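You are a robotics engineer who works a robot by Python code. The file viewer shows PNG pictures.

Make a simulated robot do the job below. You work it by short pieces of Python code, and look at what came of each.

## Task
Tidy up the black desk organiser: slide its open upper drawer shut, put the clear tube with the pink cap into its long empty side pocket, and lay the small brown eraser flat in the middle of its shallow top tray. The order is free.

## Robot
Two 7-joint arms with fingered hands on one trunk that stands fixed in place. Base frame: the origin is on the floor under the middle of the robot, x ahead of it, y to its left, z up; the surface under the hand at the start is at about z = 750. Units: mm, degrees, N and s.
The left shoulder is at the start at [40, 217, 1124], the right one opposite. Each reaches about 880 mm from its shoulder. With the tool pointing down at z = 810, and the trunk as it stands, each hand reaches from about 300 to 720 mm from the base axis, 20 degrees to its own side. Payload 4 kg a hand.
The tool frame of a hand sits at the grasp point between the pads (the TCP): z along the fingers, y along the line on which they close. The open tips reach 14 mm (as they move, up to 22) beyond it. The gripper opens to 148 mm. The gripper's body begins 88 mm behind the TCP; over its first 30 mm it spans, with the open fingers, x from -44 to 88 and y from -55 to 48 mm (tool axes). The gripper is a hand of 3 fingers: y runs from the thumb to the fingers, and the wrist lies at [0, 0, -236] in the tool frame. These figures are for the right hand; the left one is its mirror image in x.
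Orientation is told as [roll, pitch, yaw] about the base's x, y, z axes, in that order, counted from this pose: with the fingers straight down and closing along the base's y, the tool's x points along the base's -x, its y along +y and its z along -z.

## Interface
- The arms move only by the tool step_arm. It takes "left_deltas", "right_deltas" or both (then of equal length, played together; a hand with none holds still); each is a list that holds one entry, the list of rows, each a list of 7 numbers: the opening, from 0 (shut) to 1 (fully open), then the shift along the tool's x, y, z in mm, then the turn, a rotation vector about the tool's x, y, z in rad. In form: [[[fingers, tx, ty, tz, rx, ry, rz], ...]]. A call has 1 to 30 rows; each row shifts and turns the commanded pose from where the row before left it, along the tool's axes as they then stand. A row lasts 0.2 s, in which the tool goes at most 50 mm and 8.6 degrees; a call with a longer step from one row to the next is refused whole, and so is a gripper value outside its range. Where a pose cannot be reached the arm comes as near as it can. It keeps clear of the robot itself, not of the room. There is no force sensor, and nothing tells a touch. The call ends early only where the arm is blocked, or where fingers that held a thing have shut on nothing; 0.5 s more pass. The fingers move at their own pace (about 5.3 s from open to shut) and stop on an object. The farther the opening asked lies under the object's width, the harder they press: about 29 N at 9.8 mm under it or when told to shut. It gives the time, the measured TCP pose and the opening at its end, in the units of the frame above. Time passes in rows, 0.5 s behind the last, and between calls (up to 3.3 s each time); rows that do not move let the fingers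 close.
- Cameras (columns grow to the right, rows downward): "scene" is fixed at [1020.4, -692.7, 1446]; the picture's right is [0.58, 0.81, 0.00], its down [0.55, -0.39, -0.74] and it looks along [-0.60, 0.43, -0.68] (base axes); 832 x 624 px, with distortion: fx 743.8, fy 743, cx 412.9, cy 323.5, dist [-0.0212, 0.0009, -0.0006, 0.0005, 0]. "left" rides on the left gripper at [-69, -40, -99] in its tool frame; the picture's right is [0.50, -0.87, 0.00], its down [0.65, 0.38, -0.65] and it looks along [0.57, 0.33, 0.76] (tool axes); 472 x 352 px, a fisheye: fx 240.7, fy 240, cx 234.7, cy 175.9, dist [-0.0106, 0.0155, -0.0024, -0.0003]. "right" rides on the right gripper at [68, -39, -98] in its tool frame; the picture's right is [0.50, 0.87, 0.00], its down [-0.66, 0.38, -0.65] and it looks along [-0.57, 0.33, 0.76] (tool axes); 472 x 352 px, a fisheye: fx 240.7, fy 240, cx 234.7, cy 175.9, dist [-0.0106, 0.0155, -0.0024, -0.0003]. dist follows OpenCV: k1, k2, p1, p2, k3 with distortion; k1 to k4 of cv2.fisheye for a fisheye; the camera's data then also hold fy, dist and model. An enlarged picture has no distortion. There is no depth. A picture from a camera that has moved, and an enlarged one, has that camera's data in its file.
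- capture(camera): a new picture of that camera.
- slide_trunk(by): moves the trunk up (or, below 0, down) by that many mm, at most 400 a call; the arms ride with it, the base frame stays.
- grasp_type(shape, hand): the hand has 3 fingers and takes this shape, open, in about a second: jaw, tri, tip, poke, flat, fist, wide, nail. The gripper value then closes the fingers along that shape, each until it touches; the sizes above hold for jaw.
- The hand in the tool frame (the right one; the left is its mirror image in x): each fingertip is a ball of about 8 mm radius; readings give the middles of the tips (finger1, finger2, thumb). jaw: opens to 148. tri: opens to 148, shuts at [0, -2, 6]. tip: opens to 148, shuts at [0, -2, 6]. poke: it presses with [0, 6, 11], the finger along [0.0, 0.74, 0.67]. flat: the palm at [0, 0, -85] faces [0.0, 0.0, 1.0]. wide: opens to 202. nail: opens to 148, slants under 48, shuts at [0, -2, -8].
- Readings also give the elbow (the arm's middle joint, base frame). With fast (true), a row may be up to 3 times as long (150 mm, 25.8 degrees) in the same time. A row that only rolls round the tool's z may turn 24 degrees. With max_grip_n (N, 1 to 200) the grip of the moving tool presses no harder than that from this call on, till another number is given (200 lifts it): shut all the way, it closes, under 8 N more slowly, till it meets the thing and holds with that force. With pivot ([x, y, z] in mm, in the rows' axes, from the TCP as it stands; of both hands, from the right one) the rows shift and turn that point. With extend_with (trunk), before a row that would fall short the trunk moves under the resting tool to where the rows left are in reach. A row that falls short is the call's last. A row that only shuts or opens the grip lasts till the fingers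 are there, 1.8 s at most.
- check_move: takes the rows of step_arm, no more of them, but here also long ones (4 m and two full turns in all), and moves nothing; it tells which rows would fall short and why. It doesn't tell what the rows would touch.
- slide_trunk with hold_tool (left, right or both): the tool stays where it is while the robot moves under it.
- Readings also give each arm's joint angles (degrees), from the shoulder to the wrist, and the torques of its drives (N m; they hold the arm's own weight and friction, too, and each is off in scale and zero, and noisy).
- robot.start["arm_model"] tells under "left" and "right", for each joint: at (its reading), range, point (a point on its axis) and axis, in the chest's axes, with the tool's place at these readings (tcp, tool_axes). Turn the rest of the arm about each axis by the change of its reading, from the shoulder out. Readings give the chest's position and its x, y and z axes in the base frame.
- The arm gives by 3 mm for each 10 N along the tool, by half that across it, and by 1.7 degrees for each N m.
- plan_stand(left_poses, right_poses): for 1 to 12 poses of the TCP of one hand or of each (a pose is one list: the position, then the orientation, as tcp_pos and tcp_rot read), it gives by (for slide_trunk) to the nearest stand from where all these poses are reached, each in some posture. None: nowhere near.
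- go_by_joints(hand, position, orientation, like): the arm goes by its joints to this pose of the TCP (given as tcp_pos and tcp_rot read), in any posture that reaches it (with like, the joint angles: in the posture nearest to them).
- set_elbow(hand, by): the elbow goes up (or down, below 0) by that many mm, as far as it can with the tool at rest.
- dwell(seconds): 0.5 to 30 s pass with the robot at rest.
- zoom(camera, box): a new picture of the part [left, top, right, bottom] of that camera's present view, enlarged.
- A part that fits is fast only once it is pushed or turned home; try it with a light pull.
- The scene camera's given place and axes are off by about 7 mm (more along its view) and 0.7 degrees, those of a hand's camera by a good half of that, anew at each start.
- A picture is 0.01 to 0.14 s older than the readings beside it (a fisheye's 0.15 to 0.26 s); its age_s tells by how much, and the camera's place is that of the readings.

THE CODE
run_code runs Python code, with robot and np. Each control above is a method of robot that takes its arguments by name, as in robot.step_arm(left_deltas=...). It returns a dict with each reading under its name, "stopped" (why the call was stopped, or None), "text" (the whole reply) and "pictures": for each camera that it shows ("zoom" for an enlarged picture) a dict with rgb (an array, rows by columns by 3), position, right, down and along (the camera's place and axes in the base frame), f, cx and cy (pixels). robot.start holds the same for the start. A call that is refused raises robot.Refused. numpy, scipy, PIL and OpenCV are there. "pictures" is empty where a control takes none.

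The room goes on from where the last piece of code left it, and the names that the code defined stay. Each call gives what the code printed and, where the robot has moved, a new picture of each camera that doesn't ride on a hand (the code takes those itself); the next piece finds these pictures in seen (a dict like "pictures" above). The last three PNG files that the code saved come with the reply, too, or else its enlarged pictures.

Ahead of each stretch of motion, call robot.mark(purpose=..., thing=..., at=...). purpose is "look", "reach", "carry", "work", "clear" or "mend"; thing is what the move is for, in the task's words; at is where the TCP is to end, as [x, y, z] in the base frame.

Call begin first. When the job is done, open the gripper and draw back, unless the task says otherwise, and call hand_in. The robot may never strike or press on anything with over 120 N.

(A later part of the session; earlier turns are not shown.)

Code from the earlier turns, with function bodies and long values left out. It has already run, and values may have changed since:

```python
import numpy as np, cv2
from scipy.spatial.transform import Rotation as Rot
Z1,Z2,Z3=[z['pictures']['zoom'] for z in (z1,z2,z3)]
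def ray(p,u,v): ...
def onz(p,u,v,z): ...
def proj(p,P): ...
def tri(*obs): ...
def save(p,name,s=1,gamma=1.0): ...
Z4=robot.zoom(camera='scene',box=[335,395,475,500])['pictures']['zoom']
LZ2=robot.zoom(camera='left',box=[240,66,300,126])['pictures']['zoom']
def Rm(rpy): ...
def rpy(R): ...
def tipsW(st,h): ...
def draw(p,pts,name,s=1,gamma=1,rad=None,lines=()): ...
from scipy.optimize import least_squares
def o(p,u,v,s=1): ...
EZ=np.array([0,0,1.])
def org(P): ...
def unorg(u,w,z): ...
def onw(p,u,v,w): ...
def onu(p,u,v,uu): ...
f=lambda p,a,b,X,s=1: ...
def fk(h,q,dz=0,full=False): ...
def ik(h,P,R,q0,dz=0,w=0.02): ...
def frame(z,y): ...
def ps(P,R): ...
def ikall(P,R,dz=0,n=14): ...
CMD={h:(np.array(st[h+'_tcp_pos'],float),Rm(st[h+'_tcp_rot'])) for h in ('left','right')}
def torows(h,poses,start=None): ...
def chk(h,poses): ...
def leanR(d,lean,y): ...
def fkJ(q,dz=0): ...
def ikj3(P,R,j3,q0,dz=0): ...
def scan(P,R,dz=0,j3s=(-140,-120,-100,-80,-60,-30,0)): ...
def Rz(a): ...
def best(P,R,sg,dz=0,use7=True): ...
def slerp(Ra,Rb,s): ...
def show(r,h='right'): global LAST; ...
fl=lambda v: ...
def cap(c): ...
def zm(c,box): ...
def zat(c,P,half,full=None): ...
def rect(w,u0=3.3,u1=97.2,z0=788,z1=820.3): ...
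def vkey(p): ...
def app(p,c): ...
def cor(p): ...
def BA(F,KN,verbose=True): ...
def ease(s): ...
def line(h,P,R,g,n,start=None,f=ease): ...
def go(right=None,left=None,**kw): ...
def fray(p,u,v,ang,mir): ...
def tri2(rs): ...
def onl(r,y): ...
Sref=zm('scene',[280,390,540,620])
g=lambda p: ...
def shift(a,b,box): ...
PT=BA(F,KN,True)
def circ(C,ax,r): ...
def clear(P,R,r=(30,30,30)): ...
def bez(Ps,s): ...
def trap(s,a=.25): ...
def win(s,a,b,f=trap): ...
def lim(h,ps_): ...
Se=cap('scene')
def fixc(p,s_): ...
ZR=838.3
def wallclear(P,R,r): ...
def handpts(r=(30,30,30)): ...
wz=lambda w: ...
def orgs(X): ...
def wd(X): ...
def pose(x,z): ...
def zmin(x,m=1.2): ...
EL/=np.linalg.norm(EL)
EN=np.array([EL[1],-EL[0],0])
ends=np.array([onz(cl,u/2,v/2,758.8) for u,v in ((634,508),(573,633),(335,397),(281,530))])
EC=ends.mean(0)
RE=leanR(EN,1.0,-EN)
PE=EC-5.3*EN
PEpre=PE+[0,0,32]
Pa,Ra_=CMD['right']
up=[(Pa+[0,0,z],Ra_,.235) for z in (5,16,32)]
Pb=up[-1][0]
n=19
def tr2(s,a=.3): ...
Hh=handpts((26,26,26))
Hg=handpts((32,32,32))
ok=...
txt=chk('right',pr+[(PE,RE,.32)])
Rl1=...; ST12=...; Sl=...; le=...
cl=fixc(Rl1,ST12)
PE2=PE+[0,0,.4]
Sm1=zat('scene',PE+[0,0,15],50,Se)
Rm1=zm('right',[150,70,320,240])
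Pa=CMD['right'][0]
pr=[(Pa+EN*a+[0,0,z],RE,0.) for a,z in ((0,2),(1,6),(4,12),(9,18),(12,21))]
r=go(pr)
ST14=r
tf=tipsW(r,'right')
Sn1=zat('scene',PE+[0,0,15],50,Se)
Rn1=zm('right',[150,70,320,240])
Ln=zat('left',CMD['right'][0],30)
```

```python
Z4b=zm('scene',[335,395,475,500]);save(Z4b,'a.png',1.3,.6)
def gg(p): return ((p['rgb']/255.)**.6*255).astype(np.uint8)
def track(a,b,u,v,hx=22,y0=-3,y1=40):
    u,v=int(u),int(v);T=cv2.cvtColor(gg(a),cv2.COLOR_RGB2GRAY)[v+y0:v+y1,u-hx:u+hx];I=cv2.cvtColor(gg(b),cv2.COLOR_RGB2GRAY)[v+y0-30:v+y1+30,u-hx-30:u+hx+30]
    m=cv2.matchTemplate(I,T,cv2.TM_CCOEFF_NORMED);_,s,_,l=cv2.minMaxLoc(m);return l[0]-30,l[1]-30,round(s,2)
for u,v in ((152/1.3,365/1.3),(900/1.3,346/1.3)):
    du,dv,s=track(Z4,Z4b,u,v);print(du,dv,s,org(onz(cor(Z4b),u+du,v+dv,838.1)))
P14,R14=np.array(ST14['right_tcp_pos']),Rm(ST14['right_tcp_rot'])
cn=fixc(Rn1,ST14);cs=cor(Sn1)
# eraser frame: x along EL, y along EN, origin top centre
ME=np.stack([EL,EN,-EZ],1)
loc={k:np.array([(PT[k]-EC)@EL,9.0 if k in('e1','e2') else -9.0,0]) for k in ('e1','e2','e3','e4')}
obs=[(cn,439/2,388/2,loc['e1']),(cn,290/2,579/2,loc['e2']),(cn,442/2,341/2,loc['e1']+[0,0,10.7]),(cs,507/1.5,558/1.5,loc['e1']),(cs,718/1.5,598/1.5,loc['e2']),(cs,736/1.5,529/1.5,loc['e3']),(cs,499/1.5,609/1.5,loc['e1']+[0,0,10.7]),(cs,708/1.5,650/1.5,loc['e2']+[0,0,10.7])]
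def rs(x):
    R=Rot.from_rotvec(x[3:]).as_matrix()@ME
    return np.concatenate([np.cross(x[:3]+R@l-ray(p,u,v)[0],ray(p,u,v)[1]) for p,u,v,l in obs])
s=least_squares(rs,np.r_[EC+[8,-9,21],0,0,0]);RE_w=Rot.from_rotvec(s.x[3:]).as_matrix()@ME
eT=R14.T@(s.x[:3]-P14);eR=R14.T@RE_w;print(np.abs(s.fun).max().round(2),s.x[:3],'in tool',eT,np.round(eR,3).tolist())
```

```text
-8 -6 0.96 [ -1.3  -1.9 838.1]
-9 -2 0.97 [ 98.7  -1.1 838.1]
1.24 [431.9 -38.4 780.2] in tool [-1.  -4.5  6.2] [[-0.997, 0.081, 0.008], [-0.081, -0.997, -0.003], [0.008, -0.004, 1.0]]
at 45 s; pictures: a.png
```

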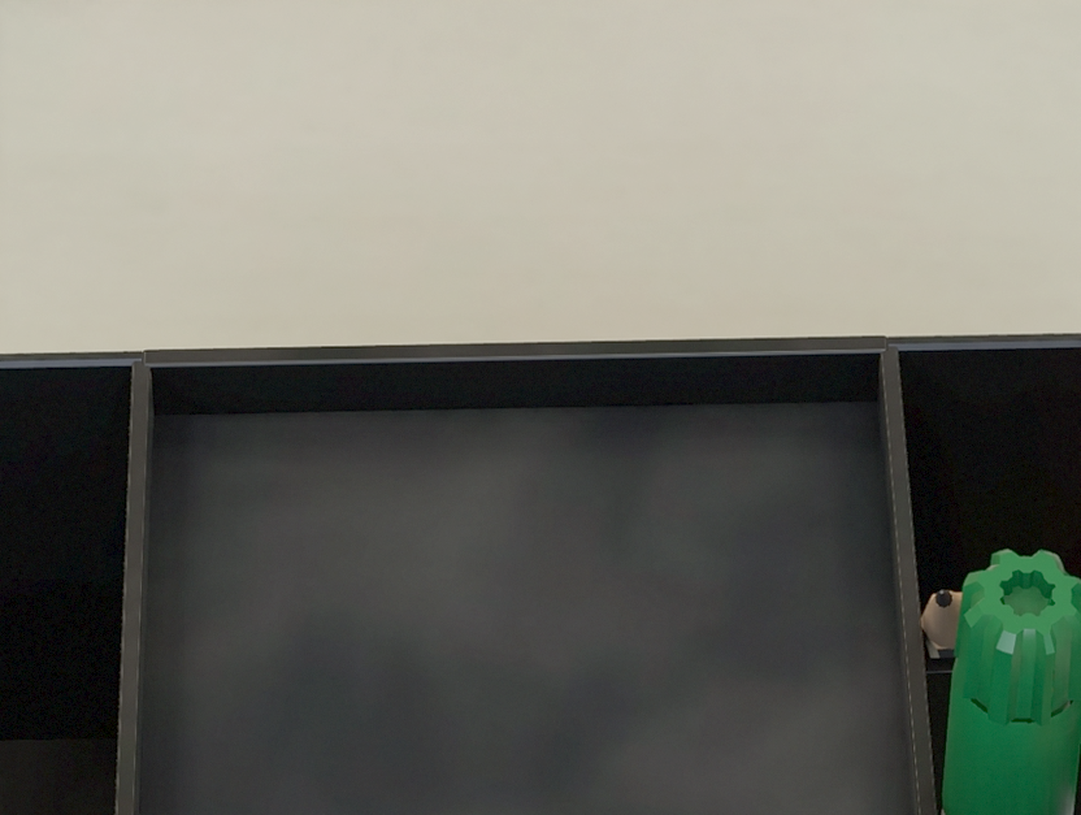

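```python
An,Bn=unorg(-1.3,-1.9,838.1),unorg(98.7,-1.1,838.1)
A=An;U=(Bn-An)/np.linalg.norm(Bn-An);W=np.array([U[1],-U[0],0])
ZF=onw(cor(Z4b),510/1.3,408/1.3,1)[2];print('tray floor',ZF)
def penclear(P,R,r):
    pts,rad=handpts(r);w=P+pts@R.T
    def seg(a,b,rr):
        t=np.clip((w-a)@(b-a)/((b-a)@(b-a)),0,1);return (np.linalg.norm(w-a-t[:,None]*(b-a),axis=1)-rad-rr).min()
    return min(seg(unorg(110,72,830),unorg(110,71,874),10),seg(unorg(129,72,830),unorg(129,70,874),10),seg(unorg(122,35,838),unorg(148,75,922),10),seg(unorg(108,45,838),unorg(104,58,872),6))
Rw=Rot.from_rotvec(np.radians(-7)*U).as_matrix()@np.stack([U,W,-EZ],1)
RT=Rw@eR.T;print('tool z',RT[:,2]*100,'y',RT[:,1]*100)
PTr=unorg(50,48,ZF+1.1+0.2)-RT@(eT+eR@[0,0,10.7]);print(PTr)
PTa=PTr+[0,0,16]
Pa,Ra_=CMD['right'];n=22
pr=[(bez([Pa,Pa+[15,-50,110],PTa-75*W+10*U+[0,0,110],PTa],trap(i/n,.25)),slerp(Ra_,RT,win(i/n,0,.85)),0.) for i in range(1,n+1)]
print(lim('right',pr));He=handpts((20,17,20));ok=RT[:,2]@W>0
for p in pr[10:]:
    c=(wd(p[0]+He[0]@p[1].T)-He[1]).min();pe=penclear(p[0],p[1],(20,17,20));ce_=wd(p[0]+p[1]@(eT+[0,0,10.7]))[0];print(org(p[0]),round(c,1),round(pe,1),round(ce_,1));ok&=c>10 and pe>8 and ce_>12
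print('final',penclear(PTr,RT,(28,28,28)),(wd(PTr+handpts((28,28,28))[0]@RT.T)-He[1]).min())
txt=chk('right',pr+[(PTr,RT,0)]);print(txt)
if ok and txt.startswith('every'):
    robot.mark(purpose='carry',thing='small brown eraser',at=fl(PTr))
    r=go(pr);ST15=r;P15,R15=np.array(r['right_tcp_pos']),Rm(r['right_tcp_rot'])
    tray=[unorg(1,1,ZF),unorg(99,1,ZF),unorg(99,95,ZF),unorg(1,95,ZF),unorg(1,1,ZF)];rim=[unorg(0,0,ZR),unorg(100,0,ZR),unorg(100,96,ZR),unorg(0,96,ZR),unorg(0,0,ZR)]
    le2=[[P15+R15@(eT+eR@loc[k]) for k in ('e1','e2','e3','e4','e1')],tray,rim]
    So1=zat('scene',PTr+[0,0,10],65,Se);Ro1=zm('right',[120,20,350,250]);Ro2=zm('right',[150,70,320,240])
    draw(cor(So1),[],'a.png',1.5,.7,lines=le2);draw(fixc(Ro1,r),[],'b.png',2,.6,lines=le2);print(shift(Rn1,Ro2,(175,220,255,300)))
```

```text
tray floor 827.0008929035808
tool z [ 10.2  -6.  -99.3] y [-86.5  48.8 -11.8]
[ 656.8 -442.7  844.6]
(22, np.float64(37.6), np.float64(1.5))
[ 144.6 -180.7  905.8] 159.6 179.6 180.4
[ 127.7 -147.8  911.3] 134.5 152.7 151.0
[ 111.5 -115.2  914.2] 108.8 127.6 122.7
[ 96.3 -83.5 914.3] 85.9 104.5 96.2
[ 82.5 -53.4 911.4] 67.2 83.5 72.6
[ 70.5 -25.5 905.2] 54.6 61.9 53.5
[ 60.9  -1.1 895.9] 42.3 45.6 41.5
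[ 54.7  16.8 885.5] 32.1 38.2 38.0
[ 51.2  28.8 875.6] 27.0 36.8 32.3
[ 49.5  36.3 867.6] 24.8 32.8 24.3
[ 48.8  40.3 862.4] 19.6 29.1 19.1
[ 48.6  41.6 860.6] 17.8 27.9 17.3
final 24.107624810273915 1.2040326720993342
every row is in reach
right fingertips at the last pose, as now bent (base frame): [[639.0, -453.0, 838.0], [656.0, -427.0, 839.0], [674.0, -453.0, 841.0]]
t 50.3 stopped None
  tcp_pos [656.8, -443.3, 860.6]
  tcp_rot [-7.0, 0.1, 60.5]
  grip_width 26.0
  fingertips [[17.1, 11.3, 4.3], [-14.0, 8.6, 3.4], [-0.1, -20.4, 6.0]]
  joint angles [93.0, 36.8, -106.9, 40.7, -107.6, 90.6, 6.0]
  joint torques [19.94, -0.6, 2.71, -0.77, -0.27, -0.06, 0.09]
  elbow [349.6, -411.5, 1129.2]
  chest [5.3, -0.3, 1121.3] cmd [ 656.8 -442.7  860.6] [-6.8  0.1 60.6]
[-0.38999998569488525, -0.3199999928474426]
at 50 s; pictures: scene, a.png, b.png
```

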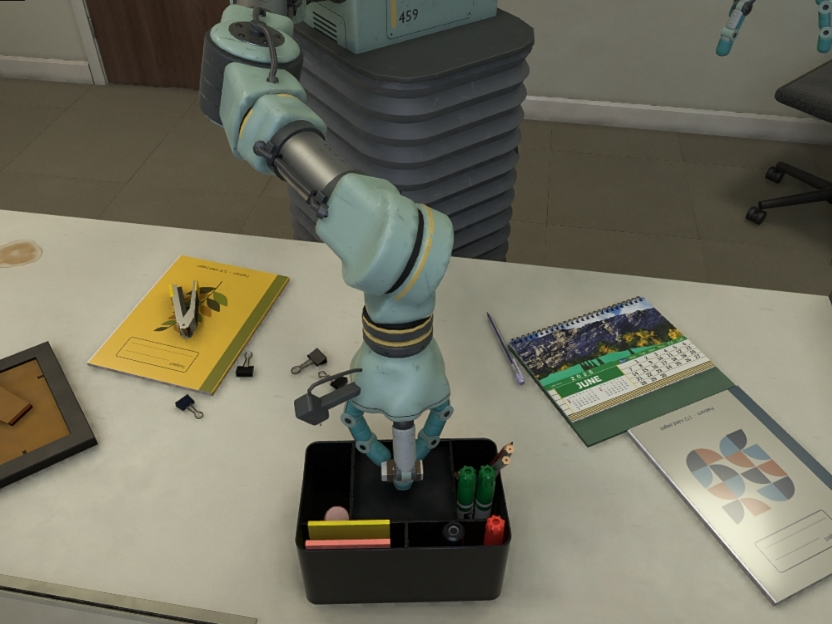

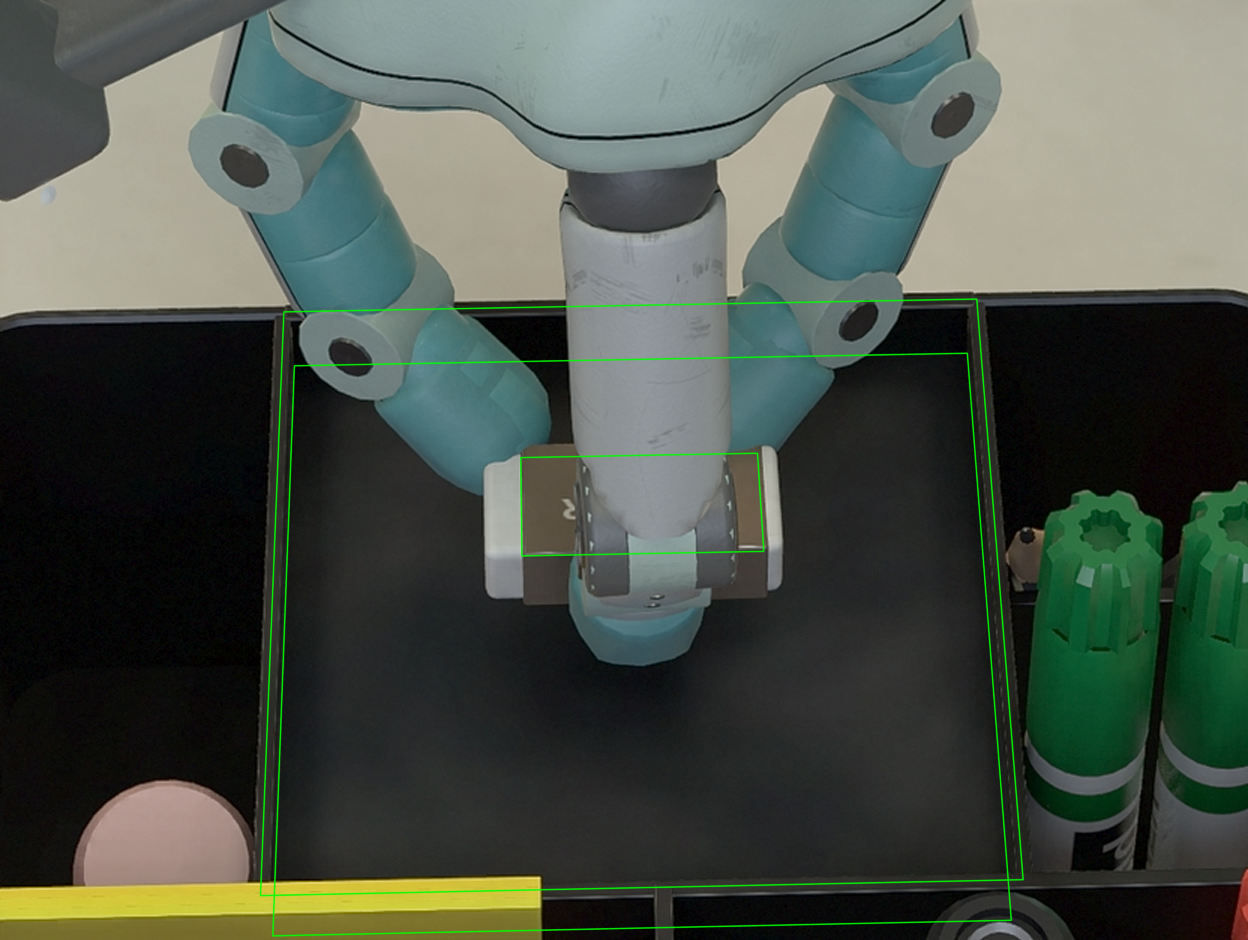

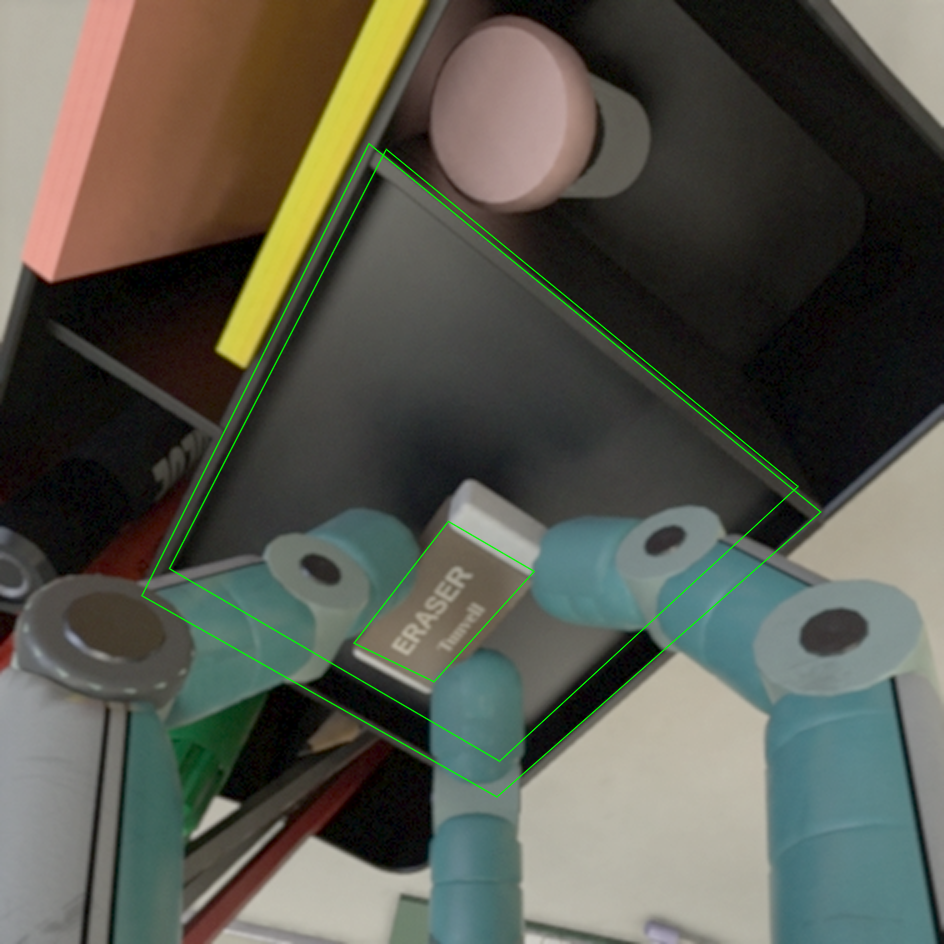

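```python
PTr2=PTr+[0,0,0.1]
robot.mark(purpose='carry',thing='small brown eraser',at=fl(PTr2))
r=go(line('right',PTr2,RT,0.,5))
robot.mark(purpose='clear',thing='small brown eraser',at=fl(PTr2))
r=go([(PTr2,RT,.265)]);ST16=r
print(orgs(tipsW(r,'right')))
Sp1=zat('scene',PTr+[0,0,10],65,Se);Rp1=zm('right',[120,20,350,250])
draw(cor(Sp1),[unorg(50,48,ZF+10.7)],'a.png',1.5,.7,lines=[rim]);draw(fixc(Rp1,r),[unorg(50,48,ZF+10.7)],'b.png',2,.6,lines=[rim])
```

```text
t 51.5 stopped None
  tcp_pos [658.0, -443.7, 844.2]
  tcp_rot [-6.9, 0.2, 60.4]
  grip_width 26.0
  fingertips [[17.1, 11.3, 4.3], [-14.0, 8.6, 3.4], [-0.1, -20.4, 6.0]]
  joint angles [91.2, 36.6, -106.4, 40.1, -107.3, 88.9, 6.6]
  joint torques [19.36, -1.19, 3.07, -1.37, -0.15, -0.07, 0.08]
  elbow [352.6, -412.2, 1120.9]
  chest [5.4, -0.4, 1121.3] cmd [ 656.8 -442.7  844.7] [-6.8  0.1 60.6]
t 52.9 stopped None
  tcp_pos [658.0, -443.6, 844.4]
  tcp_rot [-7.0, 0.1, 60.6]
  grip_width 40.4
  fingertips [[23.3, 13.4, 6.6], [-22.7, 14.2, 5.4], [0.4, -27.9, 5.9]]
  joint angles [91.2, 36.6, -106.4, 40.1, -107.3, 88.9, 6.6]
  joint torques [18.86, -1.18, 2.52, -1.09, -0.15, 0.16, -0.01]
  elbow [352.6, -412.2, 1120.9]
  chest [5.2, -0.2, 1121.3] cmd [ 656.8 -442.7  844.7] [-6.8  0.1 60.6]
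[[ 24.2  32.5 836.3]
 [ 70.   27.8 837.3]
 [ 50.4  71.4 841.9]]
at 53 s; pictures: scene, a.png, b.png
```

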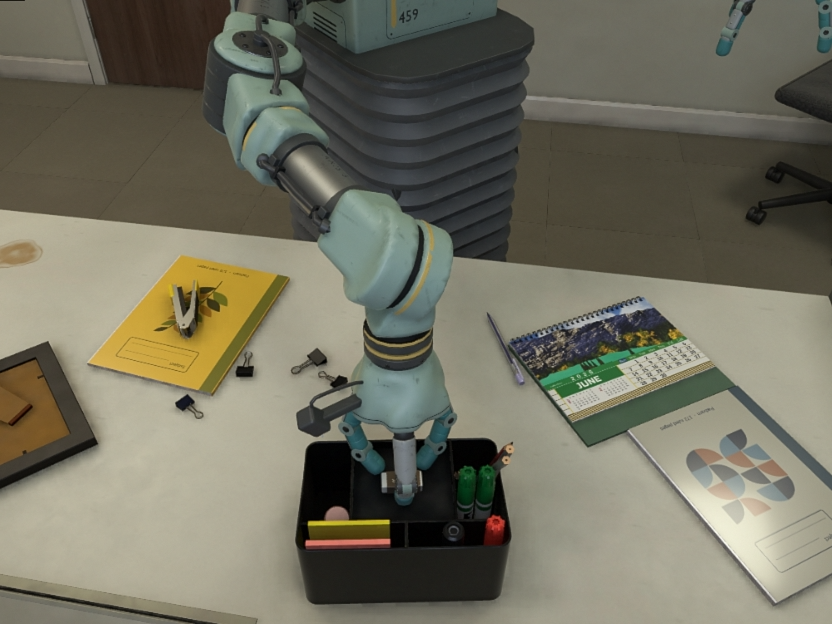

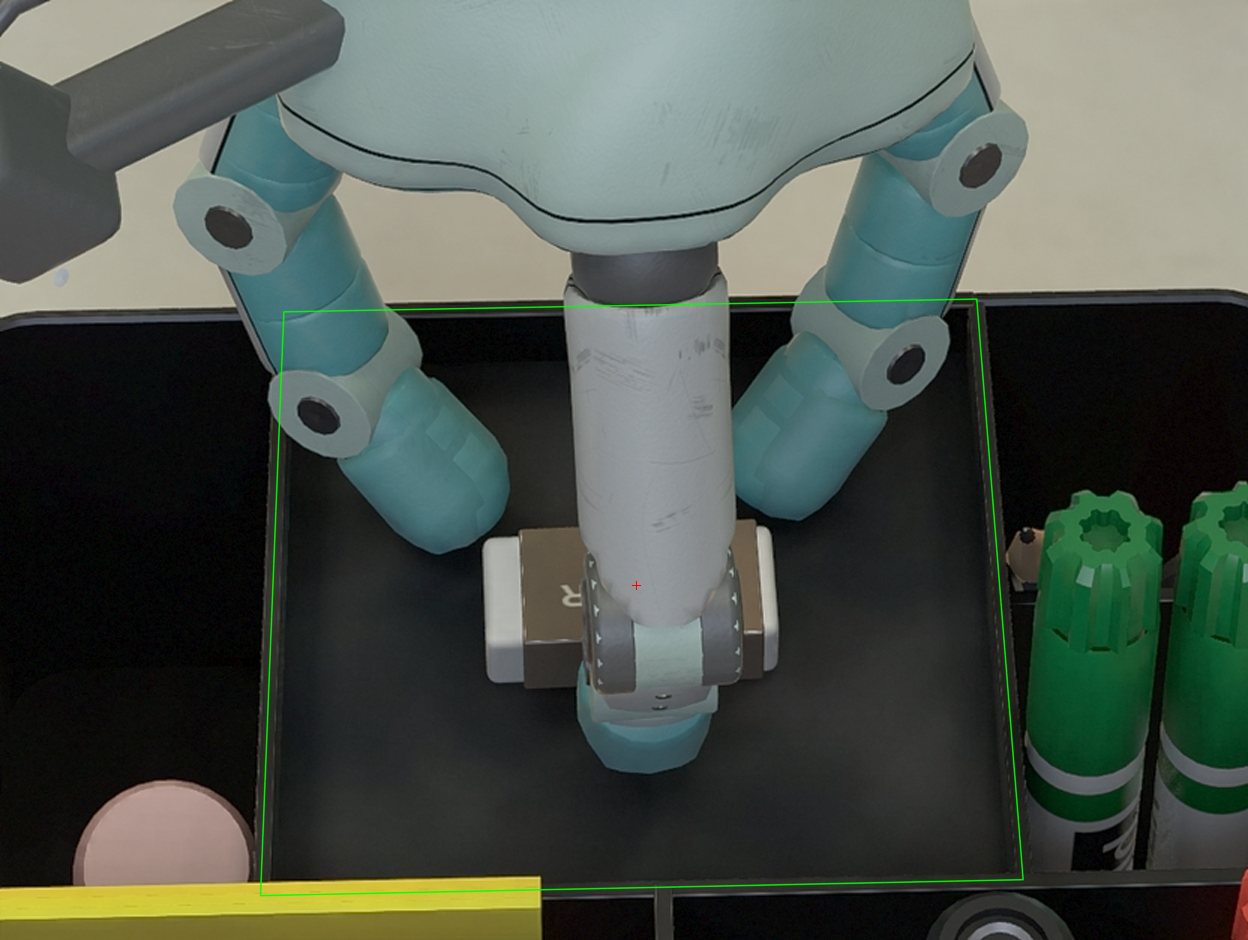

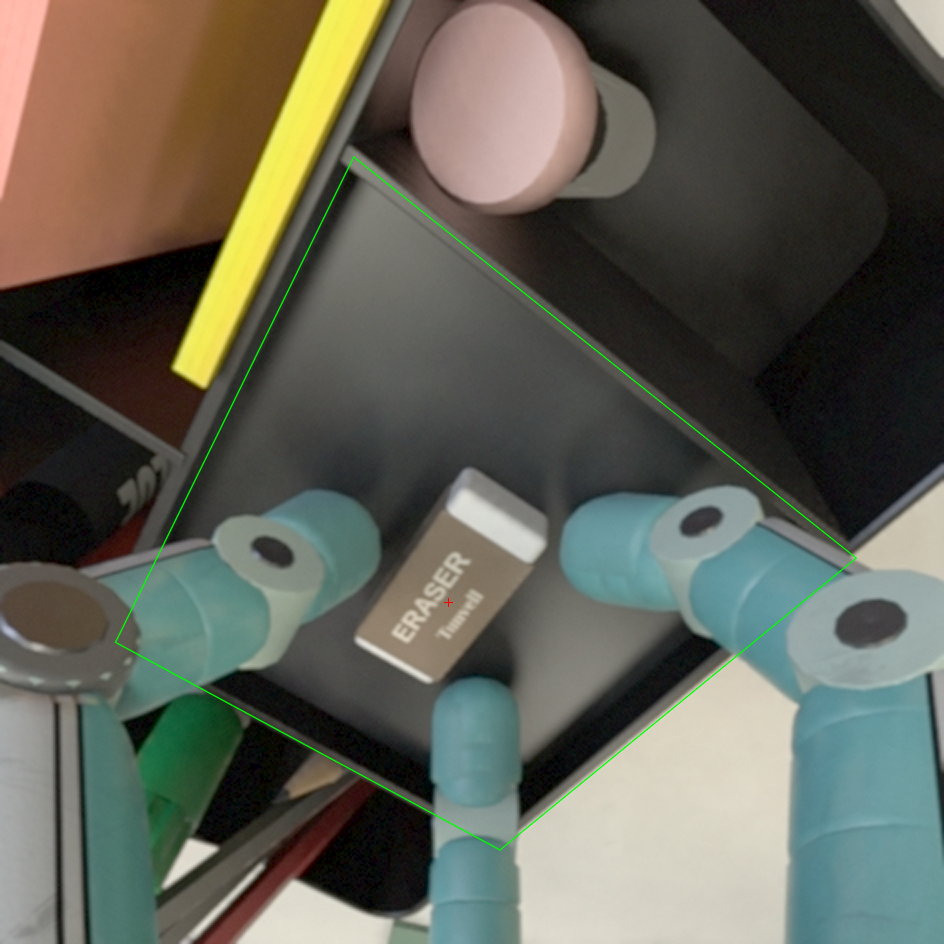

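```python
Pa=CMD['right'][0];Pend=unorg(-20,-170,965);n=20
pr=[(bez([Pa,Pa+[0,0,95],Pend+70*W+25*U,Pend],trap(i/n,.15)),RT,.265 if i<5 else 1.0) for i in range(1,n+1)]
ok=True
for i,p in enumerate(pr):
    rr=min(82,28+max(0,i-3)*3.5);H=handpts((rr,)*3);c=(wd(p[0]+H[0]@p[1].T)-H[1]).min();pe=penclear(p[0],p[1],(rr,)*3);ok&=pe>15 and (i<2 or c>8)
    if i<8: print(org(p[0]),round(c,1),round(pe,1))
txt=chk('right',pr);print(lim('right',pr),txt)
if ok and txt.startswith('every'):
    robot.mark(purpose='clear',thing='black desk organiser',at=fl(Pend))
    r=go(pr,max_grip_n=200);ST17=r
    Rq=cap('right');Rq1=zat('right',unorg(50,0,800),55,Rq);save(Rq1,'a.png',2,.55)
    Sq=zm('scene',[280,390,540,620]);draw(cor(Sq),[unorg(50,48,ZF+10.7)],'b.png',1.3,.7);print(shift(Sl,Sq,(90,380,720,610)))
    save(Rq,'c.png',2,.7)
```

```text
[ 48.6  41.5 847.4] 4.1 24.6
[ 48.4  40.9 855.5] 12.2 26.5
[ 47.6  38.4 868.2] 22.1 30.7
[ 46.   33.1 882.2] 31.3 37.9
[ 43.6  25.4 894.9] 40.5 46.7
[ 40.6  15.8 906.3] 51.2 54.3
[ 37.    4.3 916.5] 62.0 63.7
[ 33.   -8.6 925.6] 73.7 74.3
(20, np.float64(17.9), np.float64(0.0)) every row is in reach
right fingertips at the last pose, as now bent (base frame): [[420.0, -395.0, 957.0], [442.0, -354.0, 958.0], [467.0, -395.0, 962.0]]
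t 58.0 stopped None
  tcp_pos [442.7, -380.2, 965.5]
  tcp_rot [-7.0, 0.1, 60.4]
  grip_width 147.7
  fingertips [[70.4, 41.1, 6.5], [-71.4, 41.4, 6.0], [0.2, -81.1, 5.7]]
  joint angles [117.6, 66.8, -110.5, 113.5, -119.4, 107.4, 40.2]
  joint torques [11.07, -6.72, 5.04, -1.2, -0.19, -0.07, -0.03]
  elbow [194.1, -541.7, 1190.6]
  chest [5.2, 0.5, 1123.6] cmd [ 443.2 -380.8  965. ] [-6.8  0.1 60.6]
[-0.07000000029802322, 0.029999999329447746]
at 58 s; pictures: scene, a.png, b.png, c.png
```

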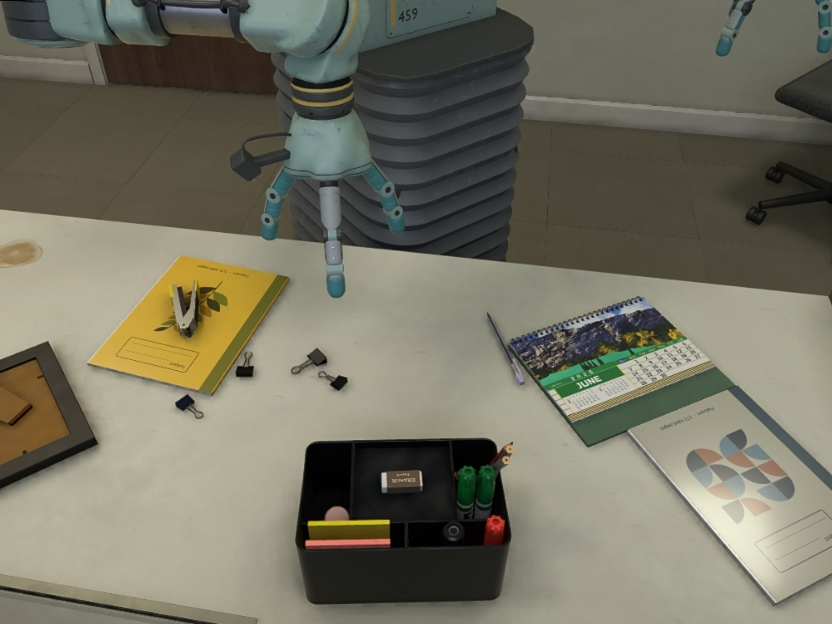

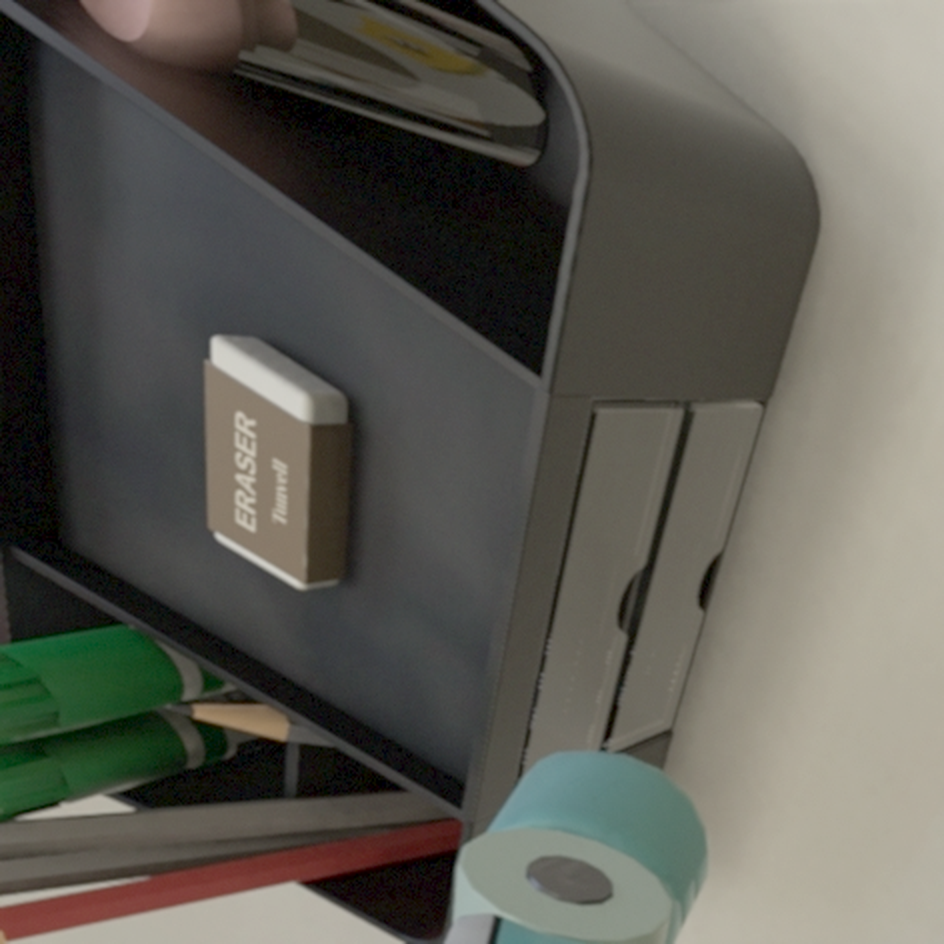

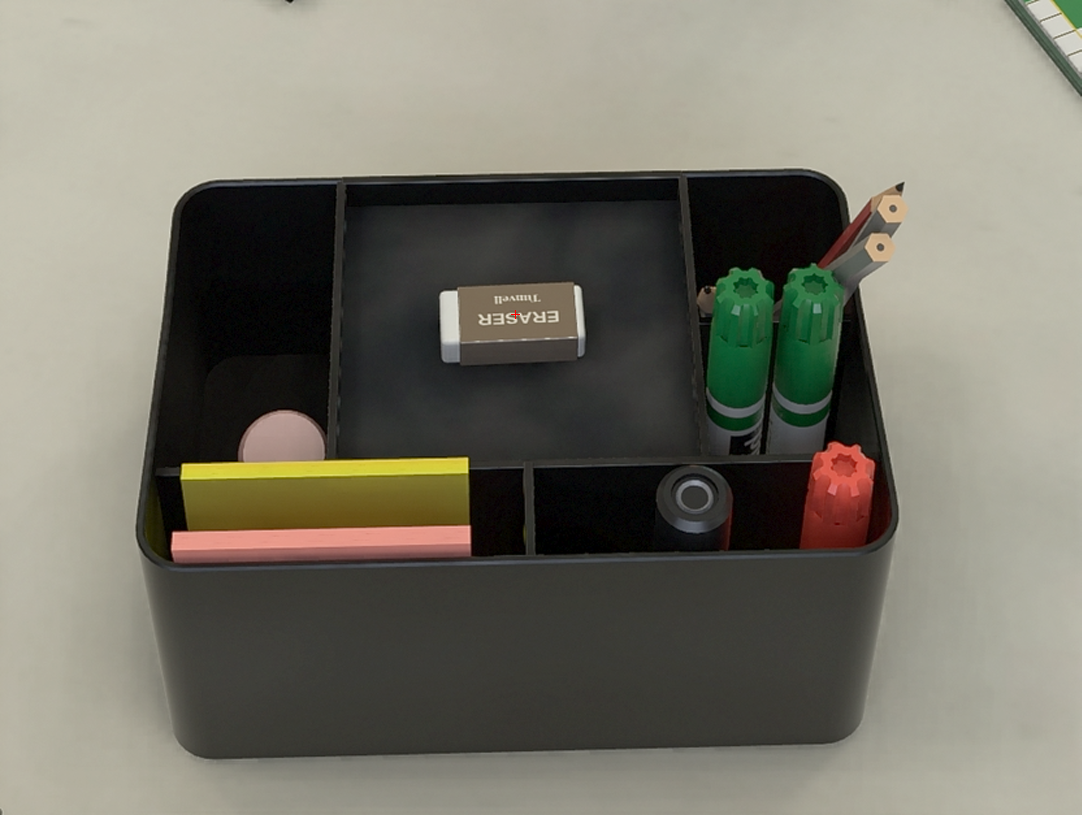

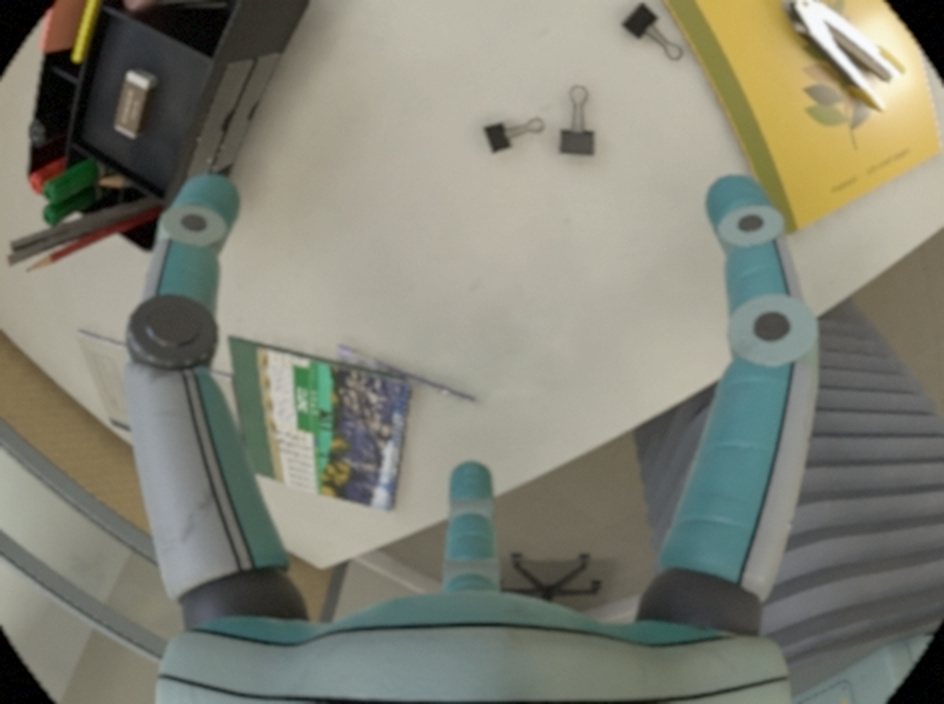

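```python
cq=fixc(Rq,ST17);cs=cor(Sq)
for k,a,b in (('pencil',(892,209),(10,260)),('pencil2',(880,247),(13,247))):
    X,e=tri((cs,a[0]/1.3,a[1]/1.3),(cq,b[0]/2,b[1]/2));print(k,X,e,np.linalg.norm(X-PT[k]).round(1))
print('eraser centre',np.mean([org(onz(cs,u/1.3,v/1.3,ZF+10.4)) for u,v in ((440,290),(582,285),(585,336),(442,342))],axis=0))
print('organiser shift',np.linalg.norm((A-PT['A'])[:2]).round(1),np.linalg.norm(onz(cs,172/1.3,533/1.3,PT['pink1'][2])-PT['pink1']).round(1))
```

```text
pencil [ 736.5 -379.1  913.5] [0.1, 0.1] 21.7
pencil2 [ 739.7 -384.7  905.7] [0.2, 0.2] 19.6
eraser centre [ 49.3  47.4 837.4]
organiser shift 1.9 3.0
at 58 s; pictures: none, as the robot has not moved
```

Request:
hand_in()

```text
Handed in.
```

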